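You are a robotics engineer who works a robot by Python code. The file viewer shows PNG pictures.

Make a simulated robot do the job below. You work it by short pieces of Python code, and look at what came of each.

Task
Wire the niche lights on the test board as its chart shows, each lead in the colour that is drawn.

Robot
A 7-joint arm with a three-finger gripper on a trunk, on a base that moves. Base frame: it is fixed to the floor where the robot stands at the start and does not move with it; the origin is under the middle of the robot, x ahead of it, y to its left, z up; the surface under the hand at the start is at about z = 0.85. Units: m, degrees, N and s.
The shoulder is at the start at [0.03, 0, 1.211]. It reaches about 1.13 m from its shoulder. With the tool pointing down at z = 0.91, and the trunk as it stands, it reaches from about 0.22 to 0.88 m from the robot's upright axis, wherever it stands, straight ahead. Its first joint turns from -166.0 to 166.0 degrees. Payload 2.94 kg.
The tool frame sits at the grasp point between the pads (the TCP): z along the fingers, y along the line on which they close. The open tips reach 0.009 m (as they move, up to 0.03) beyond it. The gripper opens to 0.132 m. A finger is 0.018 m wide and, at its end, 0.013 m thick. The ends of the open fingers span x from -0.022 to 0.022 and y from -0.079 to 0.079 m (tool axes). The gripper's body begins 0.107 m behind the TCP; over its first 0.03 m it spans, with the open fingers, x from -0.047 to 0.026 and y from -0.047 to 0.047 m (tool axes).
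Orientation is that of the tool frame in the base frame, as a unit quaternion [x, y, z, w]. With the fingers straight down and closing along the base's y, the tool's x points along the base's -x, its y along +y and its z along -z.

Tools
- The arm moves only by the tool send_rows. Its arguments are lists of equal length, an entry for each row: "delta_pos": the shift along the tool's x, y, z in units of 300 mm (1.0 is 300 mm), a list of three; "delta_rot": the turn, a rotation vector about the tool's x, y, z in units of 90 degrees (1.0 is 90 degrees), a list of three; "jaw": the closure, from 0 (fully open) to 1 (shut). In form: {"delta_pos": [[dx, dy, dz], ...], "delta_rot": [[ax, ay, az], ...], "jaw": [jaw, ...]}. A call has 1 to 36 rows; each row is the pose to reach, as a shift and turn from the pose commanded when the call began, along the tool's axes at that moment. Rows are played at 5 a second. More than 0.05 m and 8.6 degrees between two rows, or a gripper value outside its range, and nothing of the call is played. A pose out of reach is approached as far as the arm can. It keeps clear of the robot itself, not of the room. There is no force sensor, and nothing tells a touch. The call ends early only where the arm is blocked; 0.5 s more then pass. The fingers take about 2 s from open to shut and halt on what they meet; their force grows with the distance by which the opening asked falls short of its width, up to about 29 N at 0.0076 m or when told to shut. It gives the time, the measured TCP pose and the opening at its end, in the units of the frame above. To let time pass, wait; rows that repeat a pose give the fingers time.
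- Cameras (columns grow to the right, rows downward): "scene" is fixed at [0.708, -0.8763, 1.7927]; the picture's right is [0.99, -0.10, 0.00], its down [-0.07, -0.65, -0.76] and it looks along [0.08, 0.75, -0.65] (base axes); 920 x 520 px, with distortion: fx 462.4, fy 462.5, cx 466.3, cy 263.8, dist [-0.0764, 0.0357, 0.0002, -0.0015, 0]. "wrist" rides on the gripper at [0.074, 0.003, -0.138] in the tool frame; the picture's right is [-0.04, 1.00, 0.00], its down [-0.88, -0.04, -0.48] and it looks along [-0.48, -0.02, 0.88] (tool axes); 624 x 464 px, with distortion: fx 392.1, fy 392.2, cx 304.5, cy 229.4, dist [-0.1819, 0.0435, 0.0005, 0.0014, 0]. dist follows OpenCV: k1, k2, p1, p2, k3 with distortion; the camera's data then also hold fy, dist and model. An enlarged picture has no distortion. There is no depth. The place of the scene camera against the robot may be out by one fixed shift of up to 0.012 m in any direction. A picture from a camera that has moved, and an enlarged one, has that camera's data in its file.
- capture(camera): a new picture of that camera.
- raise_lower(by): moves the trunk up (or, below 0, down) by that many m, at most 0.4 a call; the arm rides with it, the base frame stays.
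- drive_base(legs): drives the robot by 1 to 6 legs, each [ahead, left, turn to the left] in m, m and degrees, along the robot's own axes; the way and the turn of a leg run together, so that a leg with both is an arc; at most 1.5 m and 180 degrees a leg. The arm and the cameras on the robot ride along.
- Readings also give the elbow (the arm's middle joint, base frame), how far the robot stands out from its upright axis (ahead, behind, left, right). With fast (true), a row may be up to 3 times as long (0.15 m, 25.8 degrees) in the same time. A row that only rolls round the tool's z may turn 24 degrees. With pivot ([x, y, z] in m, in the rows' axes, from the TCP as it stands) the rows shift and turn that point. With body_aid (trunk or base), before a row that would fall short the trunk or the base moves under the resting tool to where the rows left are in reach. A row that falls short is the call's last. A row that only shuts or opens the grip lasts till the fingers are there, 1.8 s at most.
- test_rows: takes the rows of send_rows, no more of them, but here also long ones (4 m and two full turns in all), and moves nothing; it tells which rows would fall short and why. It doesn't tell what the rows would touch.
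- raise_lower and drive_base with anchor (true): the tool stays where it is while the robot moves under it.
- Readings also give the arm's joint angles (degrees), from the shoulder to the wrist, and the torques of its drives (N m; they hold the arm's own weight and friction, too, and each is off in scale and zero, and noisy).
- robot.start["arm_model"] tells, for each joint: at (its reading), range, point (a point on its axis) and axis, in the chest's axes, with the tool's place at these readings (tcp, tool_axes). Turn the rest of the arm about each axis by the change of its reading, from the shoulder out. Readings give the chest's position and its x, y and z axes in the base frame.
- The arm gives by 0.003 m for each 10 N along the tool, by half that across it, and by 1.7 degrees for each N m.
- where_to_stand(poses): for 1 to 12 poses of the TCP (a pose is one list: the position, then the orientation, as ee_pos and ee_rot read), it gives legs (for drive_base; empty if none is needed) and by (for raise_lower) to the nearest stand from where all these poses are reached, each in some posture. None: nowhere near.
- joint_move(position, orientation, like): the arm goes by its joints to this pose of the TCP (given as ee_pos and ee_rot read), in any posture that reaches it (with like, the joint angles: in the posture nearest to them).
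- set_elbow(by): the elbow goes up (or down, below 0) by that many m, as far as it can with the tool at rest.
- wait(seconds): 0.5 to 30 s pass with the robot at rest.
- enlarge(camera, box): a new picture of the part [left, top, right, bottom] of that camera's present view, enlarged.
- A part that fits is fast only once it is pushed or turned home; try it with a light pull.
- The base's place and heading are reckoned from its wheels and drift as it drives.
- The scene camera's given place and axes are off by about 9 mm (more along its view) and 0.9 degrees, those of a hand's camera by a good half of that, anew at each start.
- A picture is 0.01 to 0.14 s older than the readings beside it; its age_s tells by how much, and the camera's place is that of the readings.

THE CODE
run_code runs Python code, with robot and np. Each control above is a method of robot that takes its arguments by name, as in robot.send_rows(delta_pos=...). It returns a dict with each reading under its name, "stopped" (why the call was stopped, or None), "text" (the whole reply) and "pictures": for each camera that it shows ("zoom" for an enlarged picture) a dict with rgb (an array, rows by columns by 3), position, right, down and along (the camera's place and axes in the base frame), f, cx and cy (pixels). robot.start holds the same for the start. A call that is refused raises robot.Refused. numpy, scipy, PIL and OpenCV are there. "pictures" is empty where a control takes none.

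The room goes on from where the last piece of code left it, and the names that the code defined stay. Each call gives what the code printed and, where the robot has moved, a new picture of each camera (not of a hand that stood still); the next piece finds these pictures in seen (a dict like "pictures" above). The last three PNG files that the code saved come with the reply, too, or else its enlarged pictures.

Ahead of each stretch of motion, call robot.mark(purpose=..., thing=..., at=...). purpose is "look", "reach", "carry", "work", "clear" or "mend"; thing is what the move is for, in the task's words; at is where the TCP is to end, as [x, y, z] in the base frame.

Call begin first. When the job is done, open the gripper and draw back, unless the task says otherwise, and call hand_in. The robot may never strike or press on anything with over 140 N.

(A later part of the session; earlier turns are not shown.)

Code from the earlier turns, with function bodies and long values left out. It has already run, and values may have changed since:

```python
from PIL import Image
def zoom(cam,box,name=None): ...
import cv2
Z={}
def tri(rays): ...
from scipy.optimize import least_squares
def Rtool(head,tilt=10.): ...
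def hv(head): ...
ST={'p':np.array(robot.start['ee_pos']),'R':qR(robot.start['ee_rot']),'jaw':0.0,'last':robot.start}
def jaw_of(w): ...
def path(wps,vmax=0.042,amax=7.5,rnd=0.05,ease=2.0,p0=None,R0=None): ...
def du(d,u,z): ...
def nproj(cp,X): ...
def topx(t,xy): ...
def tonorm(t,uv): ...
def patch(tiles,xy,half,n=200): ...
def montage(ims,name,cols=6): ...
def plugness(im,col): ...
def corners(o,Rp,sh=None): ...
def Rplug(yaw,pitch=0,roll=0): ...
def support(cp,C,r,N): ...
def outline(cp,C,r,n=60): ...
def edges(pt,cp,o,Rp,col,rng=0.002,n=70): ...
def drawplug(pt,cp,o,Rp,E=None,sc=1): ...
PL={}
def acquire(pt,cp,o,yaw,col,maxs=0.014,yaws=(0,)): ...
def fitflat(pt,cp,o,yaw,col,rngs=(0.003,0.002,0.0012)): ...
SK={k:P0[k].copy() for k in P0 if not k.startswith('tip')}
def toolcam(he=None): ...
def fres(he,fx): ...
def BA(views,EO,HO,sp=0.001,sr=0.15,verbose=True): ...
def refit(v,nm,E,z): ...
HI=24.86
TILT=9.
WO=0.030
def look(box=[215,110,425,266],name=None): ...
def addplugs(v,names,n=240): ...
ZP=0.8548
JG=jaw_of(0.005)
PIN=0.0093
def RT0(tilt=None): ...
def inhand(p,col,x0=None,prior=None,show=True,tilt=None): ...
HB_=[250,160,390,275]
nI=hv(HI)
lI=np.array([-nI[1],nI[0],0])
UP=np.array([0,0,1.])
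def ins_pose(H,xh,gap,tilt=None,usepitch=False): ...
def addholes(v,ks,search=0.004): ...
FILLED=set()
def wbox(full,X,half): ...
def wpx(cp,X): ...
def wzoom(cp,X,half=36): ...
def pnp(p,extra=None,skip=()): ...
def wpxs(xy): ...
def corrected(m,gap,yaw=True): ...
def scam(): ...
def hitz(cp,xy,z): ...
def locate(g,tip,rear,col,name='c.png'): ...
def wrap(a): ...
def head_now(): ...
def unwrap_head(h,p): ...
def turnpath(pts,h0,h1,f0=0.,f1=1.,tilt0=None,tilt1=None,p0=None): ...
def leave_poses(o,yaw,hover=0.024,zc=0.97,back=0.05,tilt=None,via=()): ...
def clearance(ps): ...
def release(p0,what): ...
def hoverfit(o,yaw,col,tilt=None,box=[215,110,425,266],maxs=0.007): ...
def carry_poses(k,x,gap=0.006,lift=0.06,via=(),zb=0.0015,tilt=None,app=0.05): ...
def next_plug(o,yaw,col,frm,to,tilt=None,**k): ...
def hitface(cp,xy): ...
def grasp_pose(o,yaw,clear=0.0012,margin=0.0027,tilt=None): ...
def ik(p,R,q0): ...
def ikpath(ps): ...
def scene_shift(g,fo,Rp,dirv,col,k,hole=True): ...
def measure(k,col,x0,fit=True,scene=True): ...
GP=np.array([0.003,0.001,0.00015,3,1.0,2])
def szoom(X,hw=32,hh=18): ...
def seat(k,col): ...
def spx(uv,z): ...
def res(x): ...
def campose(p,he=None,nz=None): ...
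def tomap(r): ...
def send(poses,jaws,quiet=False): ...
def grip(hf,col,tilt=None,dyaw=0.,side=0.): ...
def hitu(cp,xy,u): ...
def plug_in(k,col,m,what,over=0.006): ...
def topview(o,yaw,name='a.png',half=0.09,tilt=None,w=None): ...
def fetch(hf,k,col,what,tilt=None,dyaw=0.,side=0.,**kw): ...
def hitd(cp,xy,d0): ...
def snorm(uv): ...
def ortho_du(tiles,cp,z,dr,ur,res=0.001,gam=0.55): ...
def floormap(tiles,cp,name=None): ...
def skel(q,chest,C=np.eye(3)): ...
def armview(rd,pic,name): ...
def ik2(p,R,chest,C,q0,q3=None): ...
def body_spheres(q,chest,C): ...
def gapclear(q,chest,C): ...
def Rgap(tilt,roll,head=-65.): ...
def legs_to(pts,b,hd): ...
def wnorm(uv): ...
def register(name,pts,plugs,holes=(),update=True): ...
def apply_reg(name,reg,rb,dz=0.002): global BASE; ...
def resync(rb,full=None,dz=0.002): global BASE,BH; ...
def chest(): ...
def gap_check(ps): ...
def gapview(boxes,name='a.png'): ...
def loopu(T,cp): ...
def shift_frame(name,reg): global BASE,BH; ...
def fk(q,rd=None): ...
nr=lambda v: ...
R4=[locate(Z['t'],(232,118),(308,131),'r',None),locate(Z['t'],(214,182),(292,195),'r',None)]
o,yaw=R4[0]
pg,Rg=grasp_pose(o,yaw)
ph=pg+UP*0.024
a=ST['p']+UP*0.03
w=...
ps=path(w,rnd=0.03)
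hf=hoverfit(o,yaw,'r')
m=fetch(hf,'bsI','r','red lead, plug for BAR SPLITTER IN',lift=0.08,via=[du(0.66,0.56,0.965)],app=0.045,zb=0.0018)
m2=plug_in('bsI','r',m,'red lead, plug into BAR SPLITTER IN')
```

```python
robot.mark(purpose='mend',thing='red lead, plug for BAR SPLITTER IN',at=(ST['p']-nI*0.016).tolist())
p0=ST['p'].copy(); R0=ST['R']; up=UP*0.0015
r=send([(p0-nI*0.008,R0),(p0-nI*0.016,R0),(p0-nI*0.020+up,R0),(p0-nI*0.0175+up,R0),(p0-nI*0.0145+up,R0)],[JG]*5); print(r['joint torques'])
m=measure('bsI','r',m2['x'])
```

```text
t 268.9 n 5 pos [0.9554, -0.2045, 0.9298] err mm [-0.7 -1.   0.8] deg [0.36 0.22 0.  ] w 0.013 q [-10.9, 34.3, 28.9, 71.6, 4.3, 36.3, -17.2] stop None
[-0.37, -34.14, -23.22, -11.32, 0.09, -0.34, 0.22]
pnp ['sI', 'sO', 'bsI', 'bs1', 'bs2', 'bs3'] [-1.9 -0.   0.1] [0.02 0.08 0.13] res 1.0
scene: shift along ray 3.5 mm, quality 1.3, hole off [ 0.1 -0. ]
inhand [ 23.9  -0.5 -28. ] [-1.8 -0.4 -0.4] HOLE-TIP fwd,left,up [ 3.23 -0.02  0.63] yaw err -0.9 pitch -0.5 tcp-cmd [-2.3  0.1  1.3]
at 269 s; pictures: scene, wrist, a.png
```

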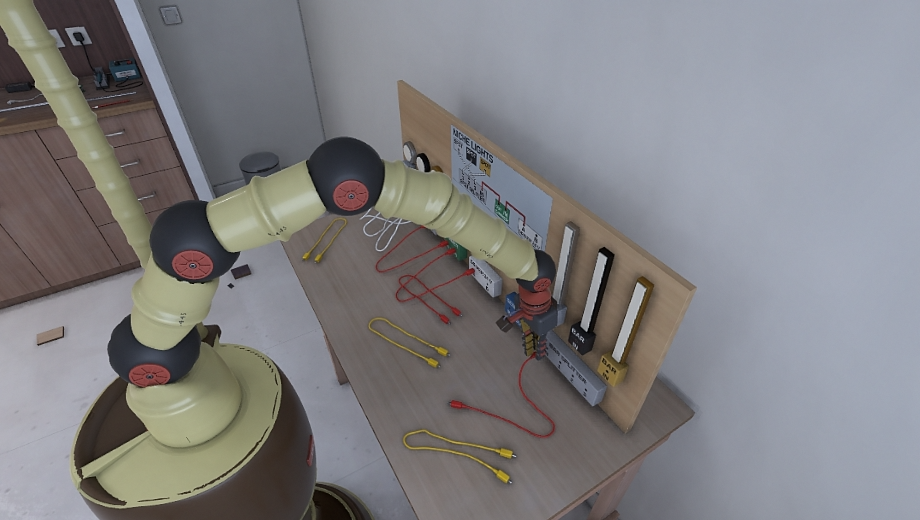

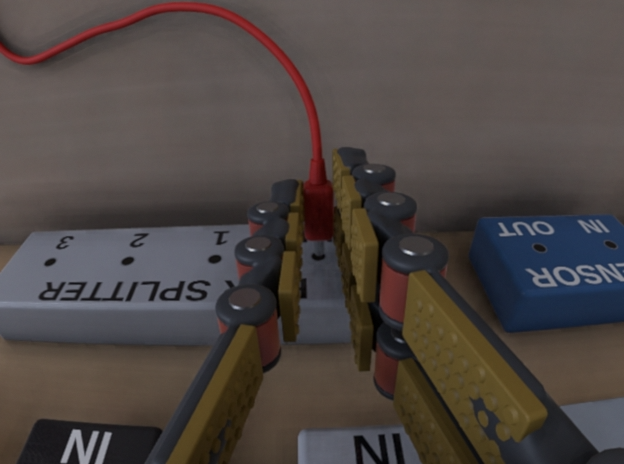

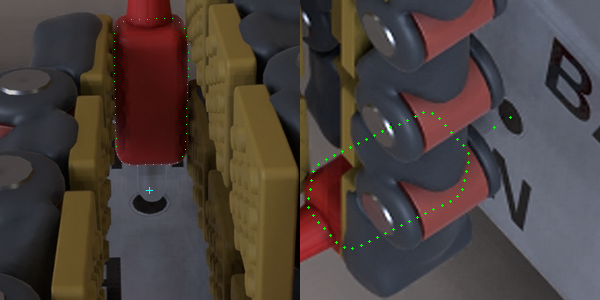

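```python
g=look([270,165,370,275]); Image.fromarray(np.clip((g['rgb']/255.)**0.7*255,0,255).astype(np.uint8)).save('a.png')
g2=szoom(SK['bsI']-nI*0.02,40,22); Image.fromarray(g2['rgb']).save('b.png')
x,im=inhand(g,'r',[0.024,-0.0005,-0.028,-1.8,0,0],prior=np.array([0.005,0.001,0.003,3,15,3])); Image.fromarray(cv2.resize(im,None,fx=1.5,fy=1.5)).save('c.png')
```

```text
inhand mm [ 24.38  -0.43 -28.1 ] ypr [-1.8  3.2  0. ] sd [1.18 0.1  1.28] [0.5 3.3 1.3] n 84 rms 0.87
at 269 s; pictures: a.png, b.png, c.png
```

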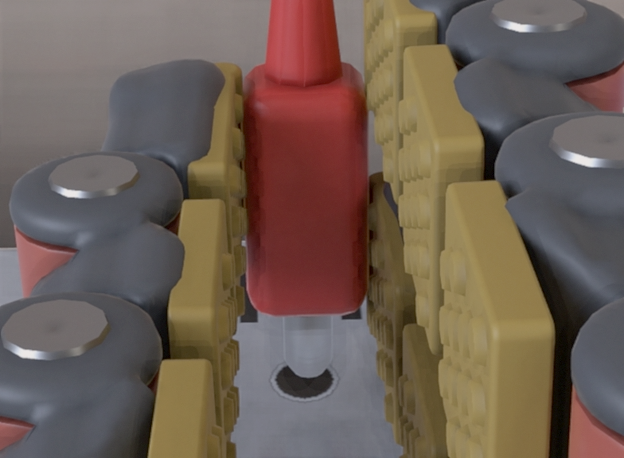

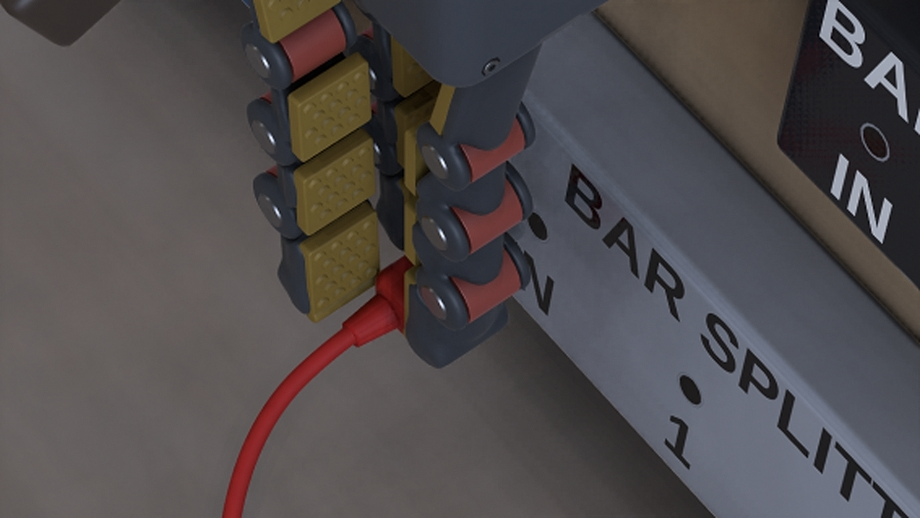

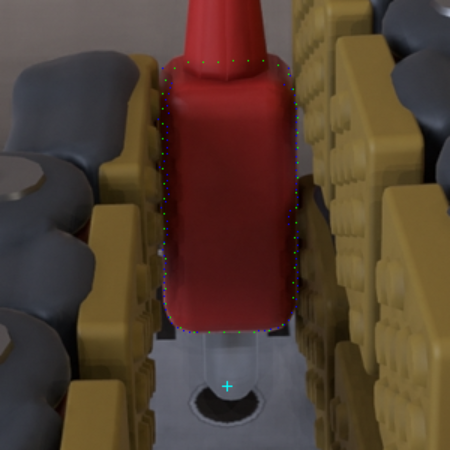

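```python
gw=look([260,140,380,280]); Image.fromarray(np.clip((gw['rgb']/255.)**0.7*255,0,255).astype(np.uint8)).save('a.png')
cpm,ob,_=pnp(gw); cs=scam()
def rr(cp,t,uv): return (cp[0],nr(cp[1]@np.r_[tonorm(t,uv),1]))
import itertools
R_=plugness(gw['rgb'],'r'); w=(R_>0.5*np.percentile(R_,97))[:,250:380].sum(1); print([(i,int(w[i])) for i in range(60,200,6)])
```

```text
pnp ['sI', 'sO', 'bsI', 'bs1', 'bs2', 'bs3'] [-1.9  0.   0.1] [0.02 0.08 0.12] res 1.3
[(60, 58), (66, 68), (72, 71), (78, 71), (84, 74), (90, 74), (96, 72), (102, 74), (108, 75), (114, 79), (120, 81), (126, 77), (132, 80), (138, 101), (144, 105), (150, 107), (156, 108), (162, 112), (168, 111), (174, 102), (180, 98), (186, 101), (192, 92), (198, 99)]
at 269 s; pictures: a.png
```

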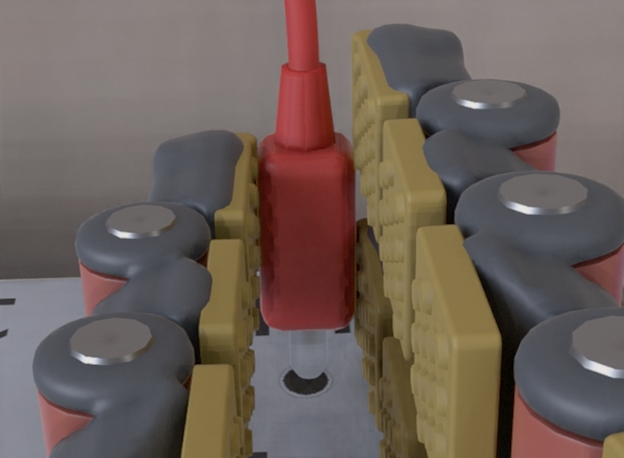

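```python
X,e=tri([rr(cpm,gw,(303,66)),rr(cs,g2,(350,335))]); o_,d_=rr(cpm,gw,(308,360)); b=(X-o_)@d_; disc=b*b-(X-o_)@(X-o_)+0.0432**2
print('tail rel. hole',((X-SK['bsI'])@np.array([nI,lI,UP]).T*1e3).round(1),np.round(e,4))
for t in (b-np.sqrt(disc),b+np.sqrt(disc)):
    T_=o_+d_*t; a=nr(T_-X); print('tip centre rel. hole',((T_-SK['bsI'])@np.array([nI,lI,UP]).T*1e3).round(1),'pitch %.1f'%np.degrees(np.arcsin(a[2])))
```

```text
tail rel. hole [-48.9   0.3  -4.8] [0.0001 0.0001]
tip centre rel. hole [-34.1  -1.   35.8] pitch 69.9
tip centre rel. hole [-6.5  0.3  3. ] pitch 10.4
at 269 s; pictures: none, as the robot has not moved
```

```python
pd=du(0.715,0.585,0.8835); Rd=Rtool(HI+3,TILT)
robot.mark(purpose='mend',thing='red lead, plug set down to grip it anew',at=pd.tolist())
ps=path([(ST['p']-nI*0.03,ST['R']),(pd+UP*0.02,Rd),(pd,Rd)],rnd=0.02,vmax=0.025); n=len(ps)
r=send(ps+[(pd,Rd)],[JG]*n+[jaw_of(WO)])
o=pd+hv(HI+3)*0.0245; o[2]=ZP
hf=hoverfit(o,HI+3,'r',box=[235,140,405,290])
```

```text
t 270.7 n 7 pos [0.8953, -0.2255, 0.8858] err mm [-0.7 -0.6  2.3] deg [0.1  0.59 0.01] w 0.0303 q [-9.9, 29.9, 34.7, 79.6, 6.2, 27.4, -22.5] stop None
wrist plug [ 0.915  -0.2092  0.8548] yaw 35.5 e 0.31 moved [-2.7  4.2  0. ] | free dz -0.6 ypr [35.2 -0.1  0. ] | tcp-cmd [ 0.3 -0.9  2.5]
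at 271 s; pictures: scene, wrist, a.png
```

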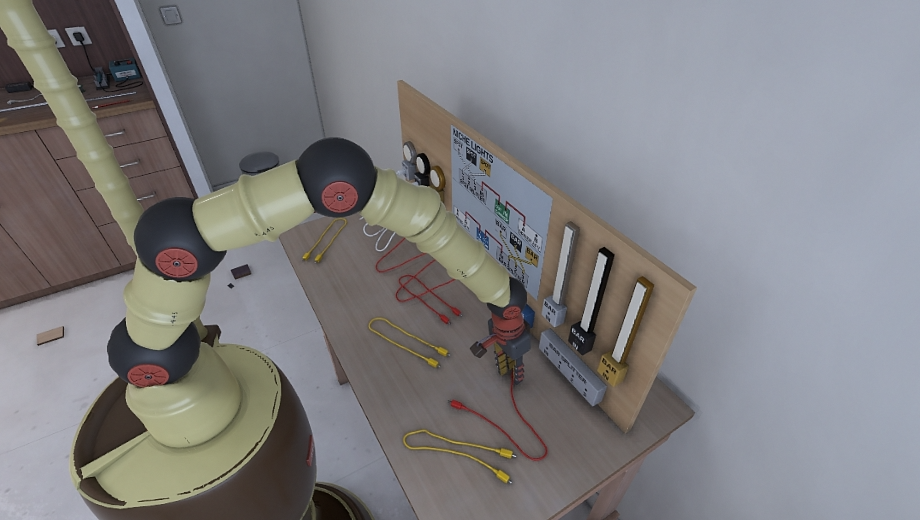

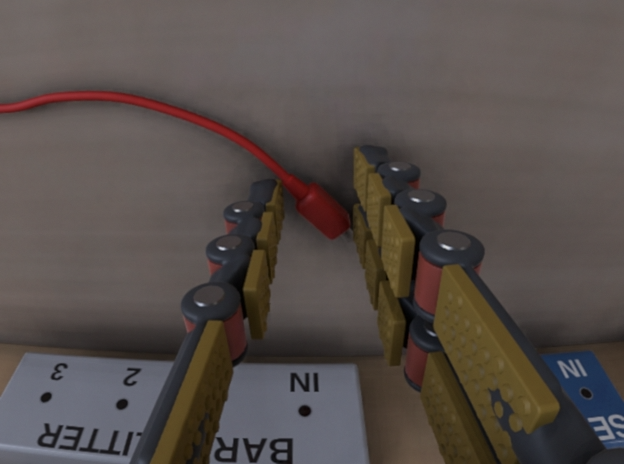

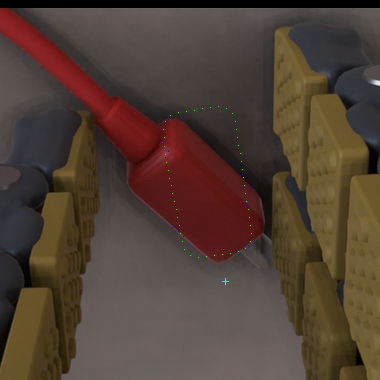

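```python
cp=hf['cp']; tipX=hitz(cp,wnorm((354,236)),ZP); rearX=hitz(cp,wnorm((288,180)),ZP); yaw=np.degrees(np.arctan2(*(tipX-rearX)[1::-1])); o=tipX-hv(yaw)*PIN
hf=hoverfit(o,yaw,'r',box=[235,140,405,290])
pg,Rg=grasp_pose(hf['o'],hf['yaw']); ph=pg+UP*0.018
ps=path([(ST['p']+UP*0.018,ST['R']),(ph,Rg)],rnd=0.008); clearance(ps)
r=send(ps,[ST['jaw']]*len(ps))
hf=hoverfit(hf['o'],hf['yaw'],'r')
```

```text
wrist plug [ 0.9114 -0.2058  0.8548] yaw 69.6 e 0.04 moved [1.4 1.2 0. ] | free dz 1.4 ypr [68.4 -1.1  1.7] | tcp-cmd [ 0.3 -0.9  2.5]
face clearance mm [70, 67, 64, 60, 58, 56, 55, 55] table 12.3
t 272.8 n 8 pos [0.9001, -0.234, 0.902] err mm [-1.2 -0.9  1.4] deg [ 0.1   0.31 -0.  ] w 0.0303 q [-7.0, 30.3, 34.5, 75.7, 13.9, 36.0, -72.9] stop None
wrist plug [ 0.9099 -0.2047  0.8548] yaw 70.9 e 0.03 moved [-1.6  1.1  0. ] | free dz 1.3 ypr [71.1 -0.3 -0.7] | tcp-cmd [-1.1  0.4  2.2]
at 273 s; pictures: scene, wrist, a.png
```

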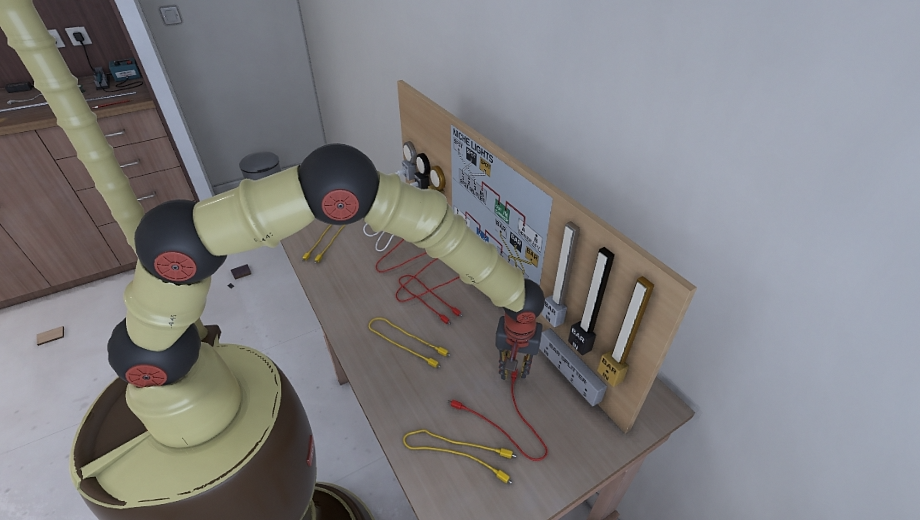

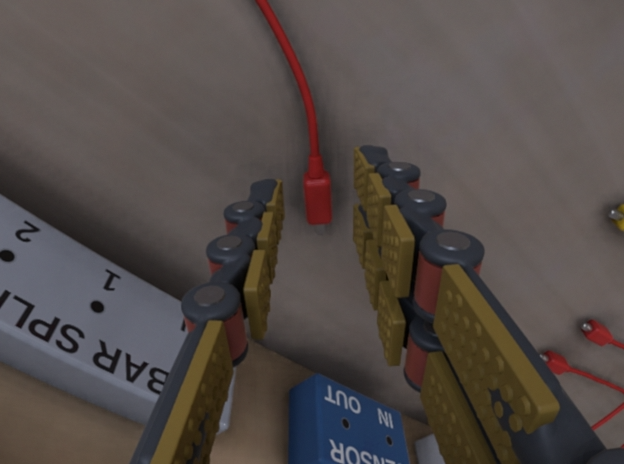

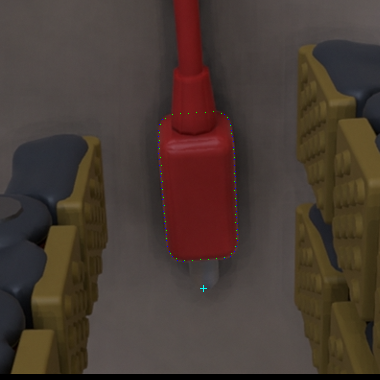

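```python
def carry_poses(k,x,gap=0.008,lift=0.06,via=(),zb=0.0015,tilt=None,app=0.05):
    x=np.array(x); x[3]=x[3]-0.3; pi_,Ri=ins_pose(SK[k],x,gap,tilt=tilt); pi_=pi_-UP*zb+nI*0.0015
    h0=unwrap_head(head_now(),ST['p']); a=ST['p']+UP*0.02; b=ST['p']+UP*lift; c=pi_-nI*app
    b[:2]+=(c-b)[:2]/np.linalg.norm((c-b)[:2])*min(0.02,0.4*np.linalg.norm((c-b)[:2]))
    w=[(a,ST['R'])]+turnpath([b]+list(via)+[c],h0,HI-x[3],p0=a,tilt0=tilt,tilt1=tilt)+[(pi_,Ri)]
    return path(w,rnd=0.02,ease=2.5)
_measure=measure
def closein(k,col,m,fit=True):
    for it in range(2):
        if max(abs(m['e'][1]),abs(m['e'][2]))<0.0006 and m['e'][0]<0.0045: break
        gap=0.003 if m['e'][0]>0.0045 else max(0.0012,m['e'][0]-0.0012)
        if it==1 and max(abs(m['e'][1]),abs(m['e'][2]))<0.0009: break
        send([corrected(m,gap)],[JG]); m=measure(k,col,m['x'],fit=fit)
    return m
def fetch(hf,k,col,what,tilt=None,dyaw=0.,side=0.,fit=True,purpose='carry',**kw):
    xh=grip(hf,col,tilt=tilt,dyaw=dyaw,side=side)
    ps=carry_poses(k,xh,tilt=tilt,**kw); clearance(ps); Q=ikpath(ps)
    assert Q[:,7].max()<0.5 and np.abs(Q[:,6]).max()<172 and len(ps)<=36
    robot.mark(purpose=purpose,thing=what,at=ps[-1][0].tolist())
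    send(ps,[JG]*len(ps))
    m=measure(k,col,xh,fit=fit)
    return closein(k,col,m,fit)
m=fetch(hf,'bsI','r','red lead, plug for BAR SPLITTER IN',lift=0.042,app=0.03,fit=False)
```

```text
t 273.8 n 2 pos [0.8997, -0.2339, 0.8809] err mm [-1.7 -1.1  0.1] deg [ 0.1   0.39 -0.06] w 0.0132 q [-7.0, 32.2, 35.1, 74.8, 14.4, 34.8, -74.5] stop None
inhand mm [ 29.41  -0.17 -25.71] ypr [-0.5  0.2  0.7] sd [0.33 0.06 0.34] [0.2 1.2 0.5] n 86 rms 0.57
face clearance mm [54, 54, 53, 53, 53, 52, 51, 48, 26, 18] table 7.2
ik end [-11.   33.4  30.1  72.5   3.7  35.2 -16.7   0. ] min [-11.  29.  30.  72.   4.  32. -74.   0.] max [ -7.  33.  35.  78.  14.  36. -17.   0.]
t 276.3 n 10 pos [0.9437, -0.2081, 0.9298] err mm [-1.9 -0.5  2.2] deg [ 0.14  0.18 -0.05] w 0.0132 q [-10.8, 32.4, 30.2, 73.3, 4.2, 35.2, -17.2] stop None
pnp ['sI', 'sO', 'bsI', 'bs1', 'bs2', 'bs3'] [-2.1 -0.9  0.6] [0.02 0.07 0.02] res 0.8
scene: shift along ray 1.5 mm, quality 1.4, hole off [-0.  -0.1]
inhand [ 29.9  -0.2 -26.3] [-0.7  0.5  0.9] HOLE-TIP fwd,left,up [10.09 -1.32 -1.2 ] yaw err 0.1 pitch 0.4 tcp-cmd [-3.7 -0.4  2.7]
t 277.1 n 1 pos [0.9513, -0.2075, 0.9291] err mm [-1.2 -1.8  2.7] deg [0.13 0.17 0.17] w 0.0132 q [-10.8, 33.7, 29.6, 72.0, 4.2, 35.8, -17.2] stop None
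pnp ['sI', 'sO', 'bsI', 'bs1', 'bs2', 'bs3'] [-1.4 -0.9 -0.4] [0.04 0.1  0.08] res 0.7
scene: shift along ray 1.5 mm, quality 1.3, hole off [-0.  -0.1]
inhand [ 29.9  -0.2 -26.2] [-0.6  0.7  0.9] HOLE-TIP fwd,left,up [1.42 0.71 1.17] yaw err 0.2 pitch 0.6 tcp-cmd [-1.9 -0.5  1.5]
t 277.7 n 1 pos [0.9521, -0.2049, 0.9304] err mm [-0.3 -0.   2.8] deg [ 0.01  0.39 -0.19] w 0.0132 q [-10.9, 33.7, 29.5, 71.9, 3.9, 36.0, -16.3] stop None
pnp ['sI', 'sO', 'bsI', 'bs1', 'bs2', 'bs3'] [-2.1 -0.2  0.3] [-0.02  0.06  0.05] res 1.1
scene: shift along ray 1.3 mm, quality 1.6, hole off [-0.1 -0.1]
inhand [ 29.9  -0.2 -26.2] [-0.6  0.9  1. ] HOLE-TIP fwd,left,up [ 0.89  0.09 -0.64] yaw err -0.2 pitch 0.7 tcp-cmd [-1.6 -0.3  2.1]
at 278 s; pictures: scene, wrist, b.png, a.png
```

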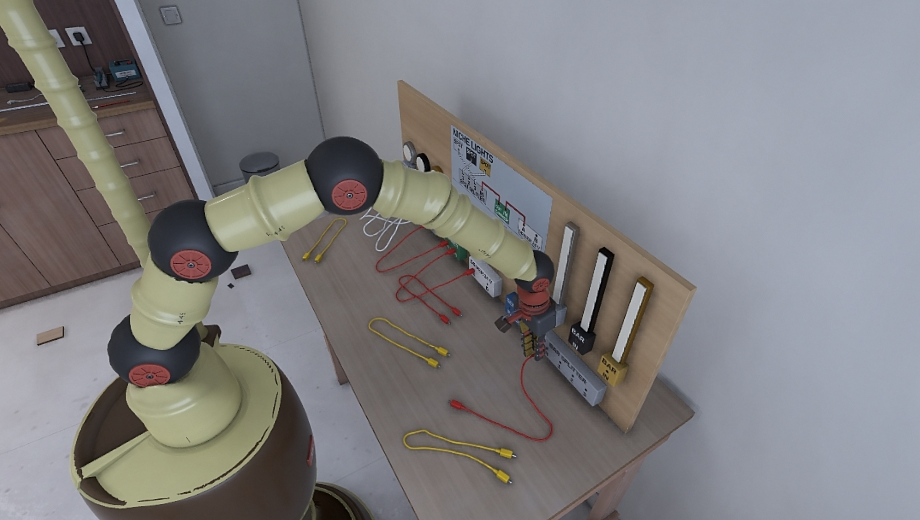

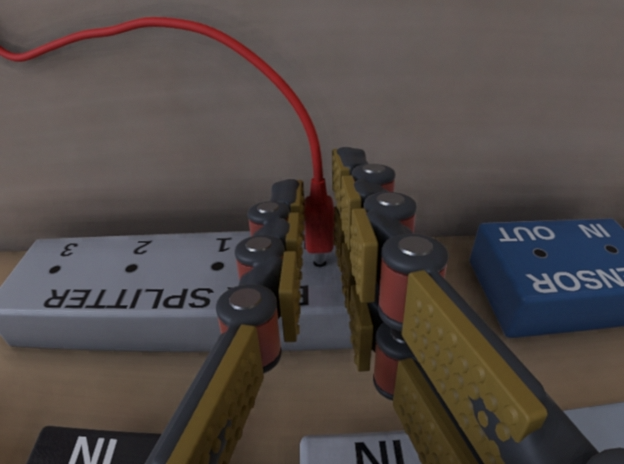

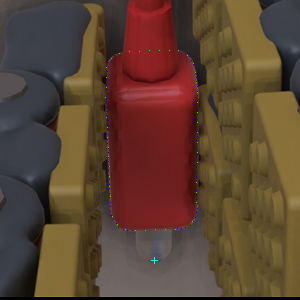

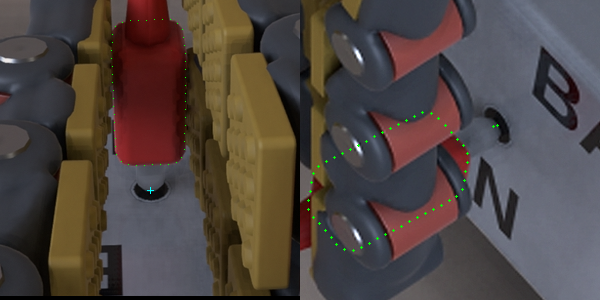

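```python
def plug_in(k,col,m,what,over=0.006,gain=0.5):
    m=dict(m); m['e']=np.array([m['e'][0],m['e'][1]*gain,m['e'][2]*gain+0.0002]); m['yaw']=0
    robot.mark(purpose='work',thing=what,at=corrected(m,-PIN)[0].tolist())
    g0=m['e'][0]
    gs=([0.001] if g0>0.0025 else [])+[-0.0015,-0.005,-0.009,-PIN-over+0.002,-PIN-over]
    push=[corrected(m,g) for g in gs]
    r=send(push,[JG]*len(gs)); tq=r['joint torques']; lag=(ST['p']-np.array(r['ee_pos']))@nI
    print('push torques',tq,'lag mm %.1f'%(lag*1e3))
    m1=measure(k,col,m['x'],scene=False)
    if m1['e'][0]>-0.0083 or tq[5]>-3.0:
        print('NOT HOME'); return m1
    pull=float(np.clip((0.7-tq[5])/0.55*1e-3,0.008,0.0135)); p0=ST['p'].copy(); R0=ST['R']
    r=send([(p0-nI*pull*f,R0) for f in (0.55,1)],[JG]*2); print('pull %.1f torques'%(pull*1e3),r['joint torques'])
    m2=measure(k,col,m['x'])
    if m2['e'][0]<-0.0080: FILLED.add(k); print(k,'HOLDS')
    return m2
m2=plug_in('bsI','r',m,'red lead, plug into BAR SPLITTER IN',gain=0.0)
Z['t']=zoom('scene',[360,300,620,500],'b.png')
```

```text
t 278.8 n 5 pos [0.9617, -0.2015, 0.9287] err mm [-5.4 -3.5  0.9] deg [-0.19  0.82 -0.19] w 0.0132 q [-11.3, 36.1, 28.3, 69.3, 3.3, 38.2, -15.5] stop None
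push torques [-3.01, -36.16, -26.41, -16.59, 1.11, -3.28, 0.01] lag mm 6.3
pnp ['sO', 'bs1', 'bs2', 'bs3'] [-1.   0.5  1.1] [ 0.05  0.02 -0.05] res 0.3
inhand [ 29.9  -0.3 -26.2] [-1.1  1.1  1.1] HOLE-TIP fwd,left,up [-9.27 -0.01 -0.21] yaw err -0.8 pitch 0.3 tcp-cmd [-7.  -2.4  1.9]
t 279.5 n 2 pos [0.9614, -0.2016, 0.9284] err mm [ 1.6 -0.2  0.6] deg [ 0.04  0.28 -0.19] w 0.0132 q [-11.2, 35.0, 28.8, 70.4, 3.6, 37.0, -15.8] stop None
pull 8.0 torques [-0.4, -36.79, -23.0, -10.71, 0.33, 0.17, 0.02]
pnp ['sO', 'bs1', 'bs2', 'bs3'] [-2.2 -0.5  0.7] [-0.03  0.05  0.03] res 0.3
inhand [ 29.9  -0.3 -26.2] [-1.1  1.1  1. ] HOLE-TIP fwd,left,up [-9.18 -0.03 -0.31] yaw err -0.7 pitch 0.9 tcp-cmd [0.  0.9 1.6]
bsI HOLDS
at 280 s; pictures: scene, wrist, a.png, b.png
```

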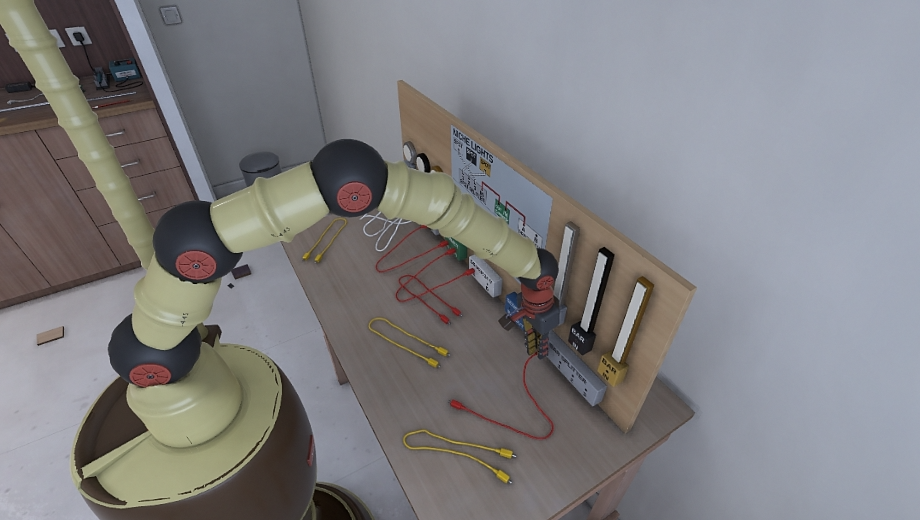

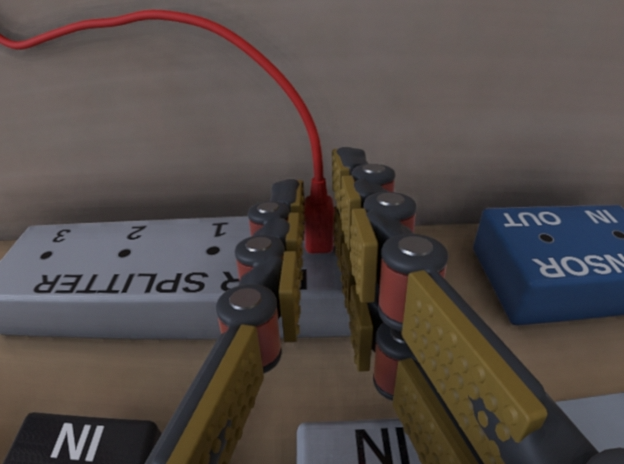

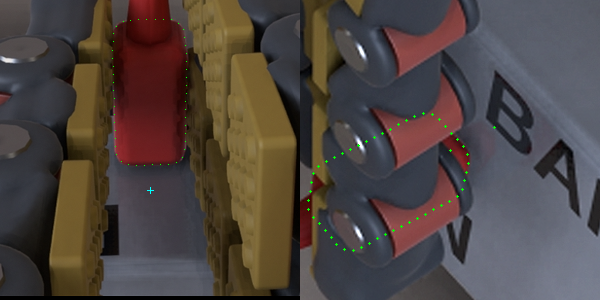

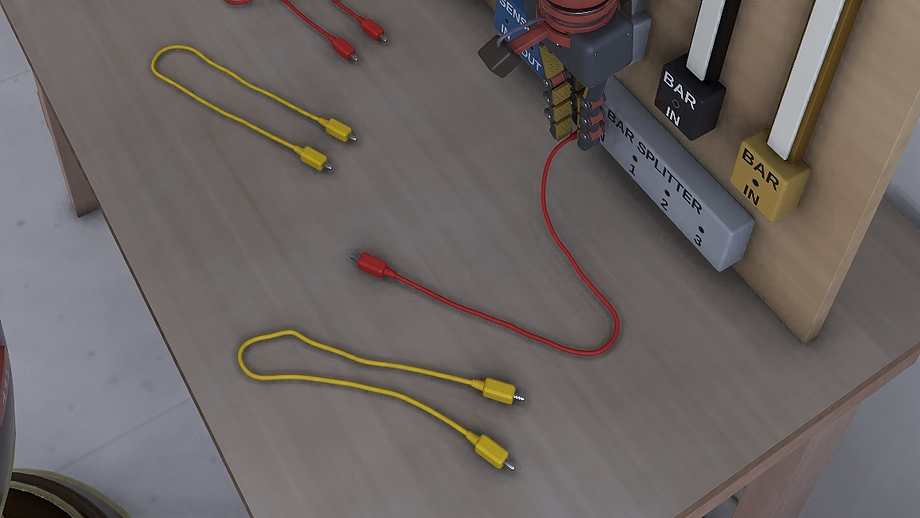

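```python
def closein(k,col,m,fit=True):
    for it in range(2):
        err=max(abs(m['e'][1]),abs(m['e'][2]))
        if err<(0.0009 if it else 0.0005) and m['e'][0]<0.0075: break
        gap=0.0035 if m['e'][0]>0.005 else max(0.0015,m['e'][0]-0.0012)
        mm=dict(m); mm['e']=m['e']*[1,0.7,0.7] if it==0 else m['e']*[1,0.6,0.6]; mm['yaw']=m['yaw'] if abs(m['yaw'])>1 else 0
        send([corrected(mm,gap)],[JG]); m=measure(k,col,m['x'],fit=fit)
    return m
o,yaw=locate(Z['t'],(351,256),(393,275),'r',name=None)
hf=next_plug(o,yaw,'r','red lead in BAR SPLITTER IN','red lead, plug for SENSOR OUT',zc=0.97)
```

```text
scene plug [ 0.7446 -0.2815  0.8548] du [0.554 0.572 0.855] yaw 147.0 e 0.06
face clearance mm [3, 13, 26, 39, 49, 57, 66, 76, 85, 93, 102, 112, 122, 126, 132, 139, 142, 139, 148, 155, 157] table 24.9
t 280.6 n 2 pos [0.9609, -0.2005, 0.9298] err mm [-0.7  0.1  2. ] deg [ 0.04  0.28 -0.19] w 0.0303 q [-11.2, 35.1, 28.7, 70.2, 3.5, 37.2, -15.7] stop None
t 285.2 n 21 pos [0.7684, -0.2976, 0.9089] err mm [-0.6 -0.2  2.3] deg [-0.05  0.32 -0.12] w 0.0303 q [-3.2, 18.3, 41.2, 88.0, 8.7, 40.0, -149.9] stop None
wrist plug [ 0.7455 -0.2814  0.8548] yaw 147.0 e 0.05 moved [0.8 0.1 0. ] | free dz 1.2 ypr [147.2  -0.1  -0.7] | tcp-cmd [-1.1 -0.5  2.3]
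at 285 s; pictures: scene, wrist, a.png
```

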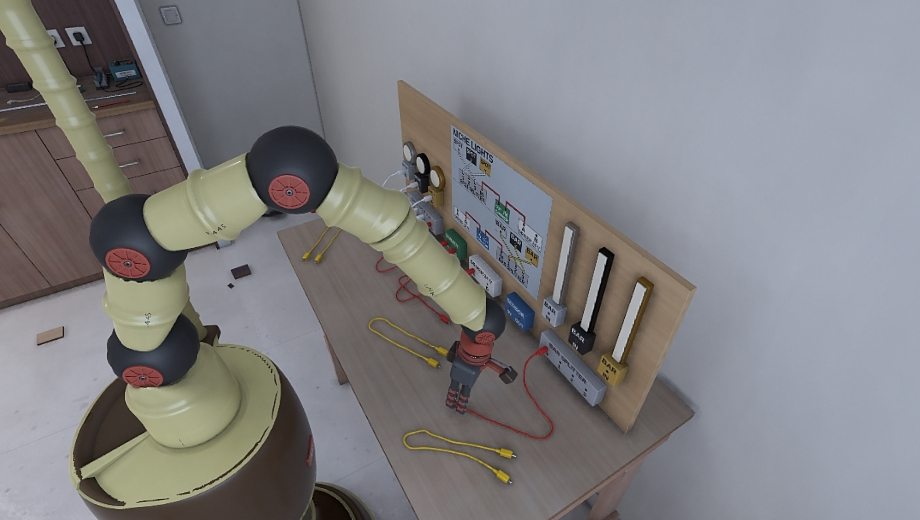

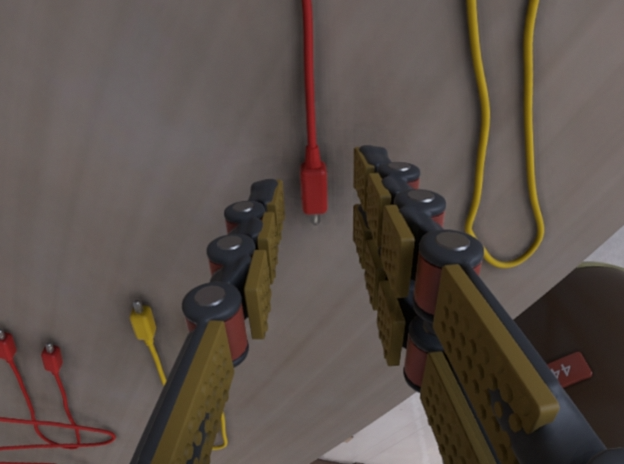

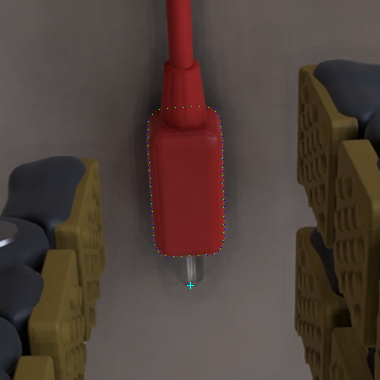

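```python
m=fetch(hf,'sO','r','red lead, plug for SENSOR OUT',lift=0.06,app=0.06,fit=False,zb=0.002)
```

```text
t 287.1 n 3 pos [0.77, -0.2954, 0.8838] err mm [-1.   1.4  3.4] deg [-0.02  0.43 -0.21] w 0.0132 q [-3.5, 21.0, 42.0, 86.5, 9.0, 38.0, -149.9] stop None
inhand mm [ 27.58  -0.31 -27.49] ypr [-0.9  0.3 -0. ] sd [0.27 0.08 0.33] [0.2 0.9 0.6] n 86 rms 0.51
face clearance mm [155, 157, 165, 167, 166, 163, 160, 153, 144, 136, 129, 121, 113, 105, 97, 90, 84, 78, 49, 24, 16] table 7.0
ik end [-20.9  32.6  29.3  75.7   1.2  33.4  -5.4   0. ] min [ -21.   17.   29.   76.    1.   27. -150.    0.] max [-4. 33. 42. 89. 16. 40. -5.  0.]
t 291.7 n 21 pos [0.8985, -0.1051, 0.9308] err mm [-1.4 -0.7  1.8] deg [ 0.24  0.07 -0.03] w 0.0132 q [-20.5, 31.1, 29.6, 76.9, 2.0, 33.1, -6.4] stop None
pnp ['B', 'sO', 'bs1'] [-1.3 -1.4  0.3] [-0.05  0.04  0.05] res 0.4
scene: shift along ray 1.9 mm, quality 2.3, hole off [0.2 0. ]
inhand [ 27.9  -0.4 -28.1] [-1.1  0.2 -0. ] HOLE-TIP fwd,left,up [ 9.33 -0.45 -0.53] yaw err 0.3 pitch 0.3 tcp-cmd [-2.5 -0.9  2.5]
t 292.5 n 1 pos [0.9048, -0.104, 0.9301] err mm [-0.5 -1.8  1.5] deg [ 0.24  0.07 -0.03] w 0.0132 q [-20.5, 31.9, 29.3, 76.0, 2.0, 33.5, -6.4] stop None
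pnp ['B', 'sO', 'bs1'] [-1.6  0.4 -0.1] [-0.    0.05  0.12] res 0.3
scene: shift along ray 1.9 mm, quality 2.2, hole off [ 0.2 -0.1]
inhand [ 27.9  -0.3 -28.1] [-1.   0.3 -0.2] HOLE-TIP fwd,left,up [ 3.41 -0.54  0.59] yaw err 0.4 pitch 0.4 tcp-cmd [-2.6 -0.5  1.7]
at 293 s; pictures: scene, wrist, b.png, a.png
```

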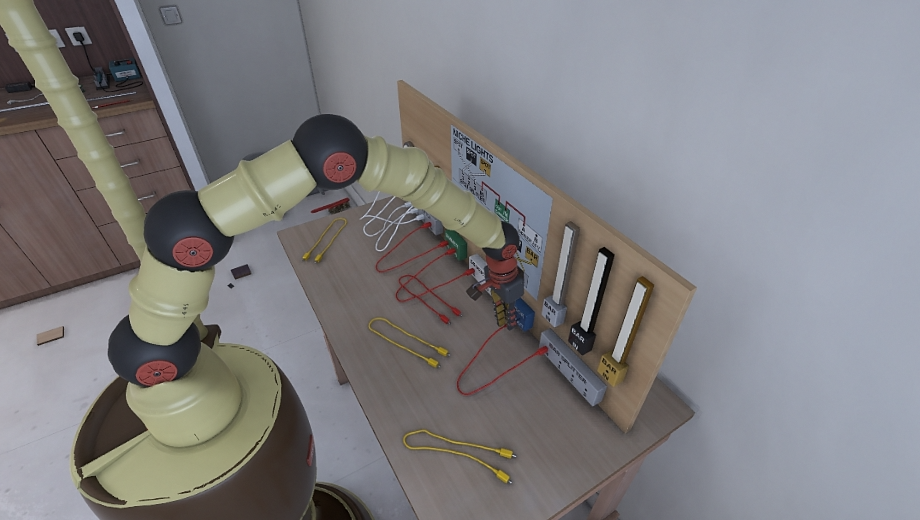

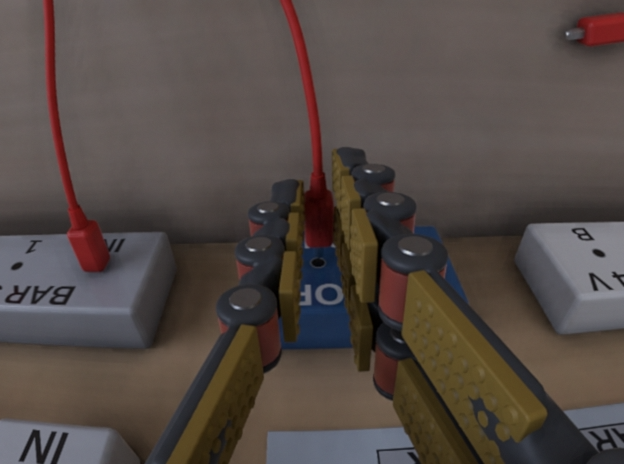

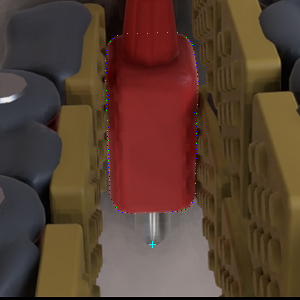

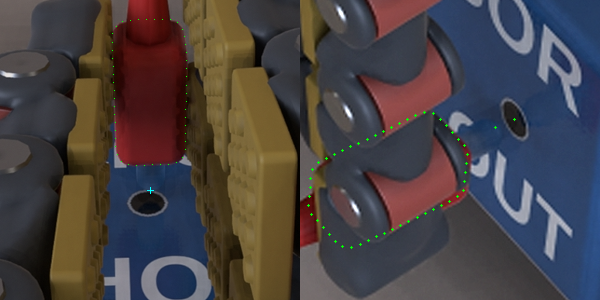

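```python
m2=plug_in('sO','r',m,'red lead, plug into SENSOR OUT',gain=0.7)
Z['t']=zoom('scene',[360,300,620,500],'b.png')
```

```text
t 293.9 n 6 pos [0.9161, -0.0984, 0.9313] err mm [-6.3 -3.7  2.1] deg [-0.11  1.05  0.21] w 0.0132 q [-20.6, 34.9, 27.6, 72.6, 1.7, 36.8, -6.1] stop None
push torques [0.89, -36.4, -27.1, -17.51, 0.16, -4.34, 0.08] lag mm 7.3
pnp ['B'] [-0.7  0.1 -0. ] [0.   0.02 0.03] res 0.0
inhand [ 28.2  -0.6 -28.1] [-1.8  0.9 -0.1] HOLE-TIP fwd,left,up [-9.34 -0.21  0.27] yaw err -0.4 pitch -0.2 tcp-cmd [-7.9 -2.6  2.1]
t 294.6 n 2 pos [0.9156, -0.0987, 0.9308] err mm [ 1.5 -0.1  1.6] deg [0.34 0.1  0.09] w 0.0132 q [-20.5, 33.6, 28.3, 73.8, 1.9, 34.9, -6.4] stop None
pull 9.2 torques [1.2, -32.41, -21.23, -10.27, -0.17, 0.18, 0.21]
pnp ['B'] [-1.1  0.  -0.3] [-0.01  0.04  0.05] res 0.1
inhand [ 28.2  -0.6 -28. ] [-1.9  1.   0. ] HOLE-TIP fwd,left,up [-9.37 -0.51  0.1 ] yaw err -0.4 pitch 1.0 tcp-cmd [-0.2  1.4  1.6]
sO HOLDS
at 295 s; pictures: scene, wrist, a.png, b.png
```

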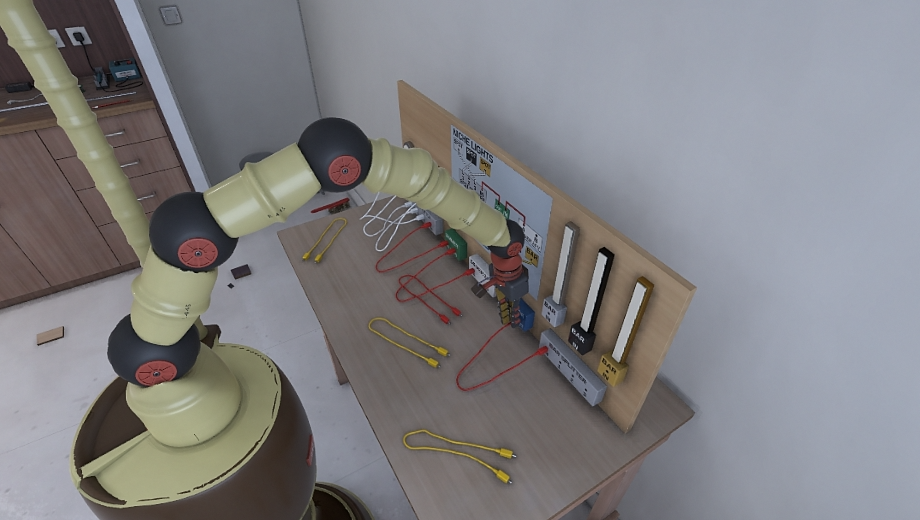

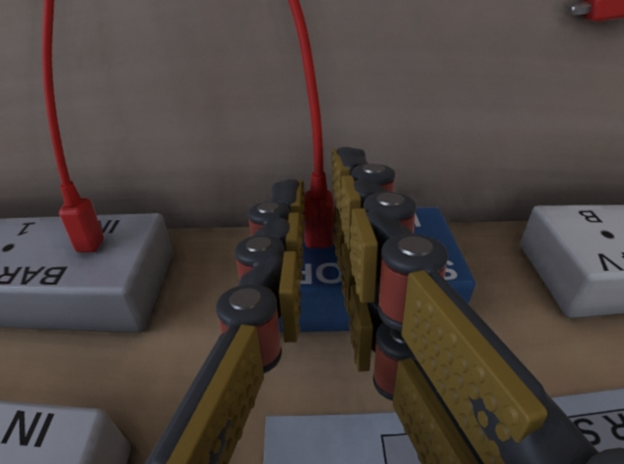

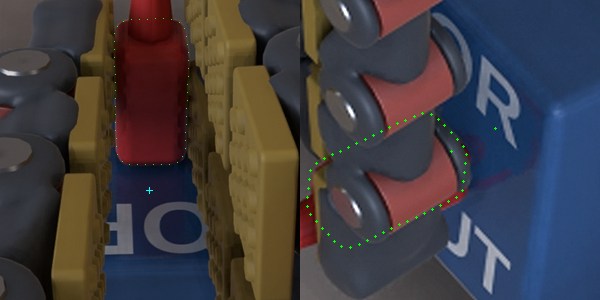

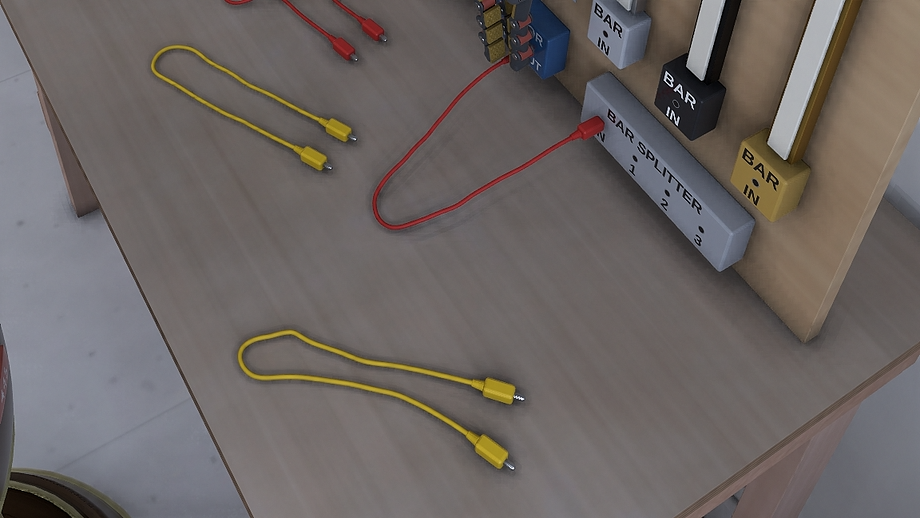

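```python
o,yaw=locate(Z['t'],(357,141),(322,122),'y',name=None)
hf=next_plug(o,yaw,'y','red lead in SENSOR OUT','yellow lead, plug for BAR SPLITTER 1',zc=0.965)
montage([seat(k,'r') for k in ['bsI','sO']],'b.png')
```

```text
scene plug [ 0.7465 -0.1401  0.8548] du [0.616 0.445 0.855] yaw -39.8 e 0.05
face clearance mm [2, 17, 41, 56, 69, 83, 98, 113, 127, 140, 154, 162, 164] table 24.9
t 295.4 n 2 pos [0.9152, -0.0977, 0.9307] err mm [-0.7  0.   1.5] deg [0.21 0.18 0.09] w 0.0302 q [-20.6, 33.6, 28.3, 73.9, 1.8, 35.0, -6.2] stop None
t 298.5 n 13 pos [0.7234, -0.1206, 0.9091] err mm [-0.8  0.8  2.5] deg [ 0.12  0.09 -0.19] w 0.0302 q [-30.7, 15.6, 40.1, 95.6, -18.7, 26.7, 88.1] stop None
wrist plug [ 0.7483 -0.1401  0.8548] yaw -39.7 e 0.08 moved [ 1.8 -0.1  0. ] | free dz 1.2 ypr [-39.9  -0.4   0.3] | tcp-cmd [0.5 0.7 3.1]
bsI gap mm 0.06 side,up [0.09 0.06] ypr [-0.3  0.1 -2.7]
sO gap mm -0.01 side,up [-0.08 -0.05] ypr [ 0.1  0.6 -0.5]
at 298 s; pictures: scene, wrist, a.png, b.png
```

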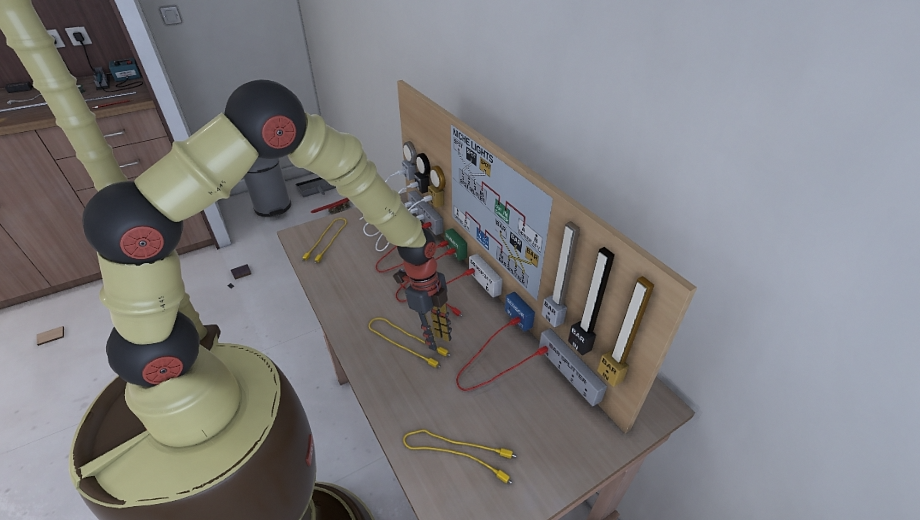

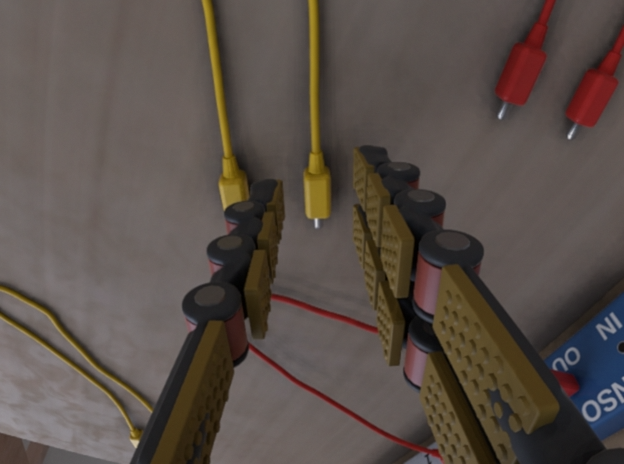

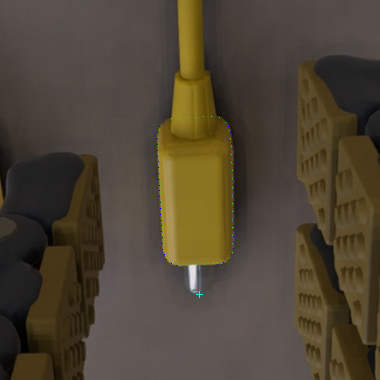

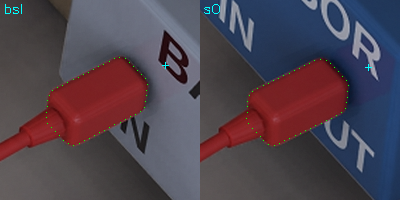

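```python
xh=grip(hf,'y')
def known_plug(o,yaw,col):
    Zt=szoom(o,40,22); return locate(Zt,topx(Zt,nproj(scam(),o+hv(yaw)*PIN)[0][0]),topx(Zt,nproj(scam(),o-hv(yaw)*0.03)[0][0]),col,None)+(col,)
def pnp_plugs(plugs):
    p=look(HB_); cp=campose(p); eob=[]; ims=[]
    for o_,y_,col in plugs:
        t=wzoom(cp,o_-hv(y_)*0.012,48); xy,z=nproj(cp,o_-hv(y_)*0.012); pt=patch([t],xy[0],0.028/z[0],200); o2,y2=acquire(pt,cp,o_,y_,col,maxs=0.004); o2,y2,E,e=fitflat(pt,cp,o2,y2,col,(0.0015,0.001))
        print('  ref',((o2-o_)*1e3).round(1),round(y2-y_,1),round(e,2)); eob.append((o_,y_,E)); ims.append(drawplug(pt,cp,o2,Rplug(y2),E))
    def res(x):
        c=campose(p,nz=x); out=[]
        for o_,y_,E in eob:
            C,r_=corners(o_,Rplug(y_)); out.append(((E[0]*E[1]).sum(1)-support(c,C,r_,E[1]))/0.004)
        return np.r_[np.concatenate(out),x[:3]/0.0012,x[3:]/np.radians(0.12)]
    s=least_squares(res,np.zeros(6),x_scale=1e-3,loss='soft_l1'); c=campose(p,nz=s.x); tc=toolcam(); Rt=c[1]@tc[1].T; pt_=c[0]-Rt@tc[0]
    print('pnp plugs',(s.x[:3]*1e3).round(1),'sd z %.2f'%(np.sqrt(np.linalg.inv(s.jac.T@s.jac)[2,2])*1e3),'tcp z',pt_[2].round(4),'reading',ST['last']['ee_pos'][2])
    return p,c,pt_,Rt,ims
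refs=[(PL['R3a']['o'],PL['R3a']['yaw'],'r'),(PL['R3b']['o'],PL['R3b']['yaw'],'r')]
p,c,pt_,Rt,ims=pnp_plugs(refs)
B=RT0(); tc=toolcam(); xy=nproj((B.T@tc[0],B.T@tc[1]),xh[:3])[0][0]; fo=hitz(c,xy,ZP); print('by table',((Rt@B).T@(fo-pt_)*1e3).round(2),'by size',(xh[:3]*1e3).round(2))
x_,im=inhand(p,'y',xh,prior=GP); montage(ims+[im],'a.png')
```

```text
t 300.2 n 3 pos [0.7242, -0.1227, 0.8815] err mm [-1.1 -0.5  1.9] deg [-0.01  0.39 -0.3 ] w 0.0131 q [-30.5, 18.1, 41.7, 94.0, -20.1, 24.6, 89.4] stop None
inhand mm [ 28.5   -0.37 -25.48] ypr [-1.2  0.2  1.1] sd [0.39 0.06 0.4 ] [0.2 1.3 0.6] n 85 rms 0.55
  ref [ 1.3 -0.1  0. ] 0.1 0.02
  ref [ 1.1 -0.2  0. ] -0.1 0.02
pnp plugs [-1.5 -0.1  0.3] sd z 0.64 tcp z 0.8818 reading 0.8815
by table [ 29.75  -0.36 -26.81] by size [ 29.34  -0.37 -26.32]
inhand mm [ 29.13  -0.33 -26.23] ypr [-1.2  0.4  1.1] sd [0.17 0.05 0.14] [0.1 0.9 0.5] n 86 rms 0.56
at 300 s; pictures: scene, wrist, b.png, a.png
```

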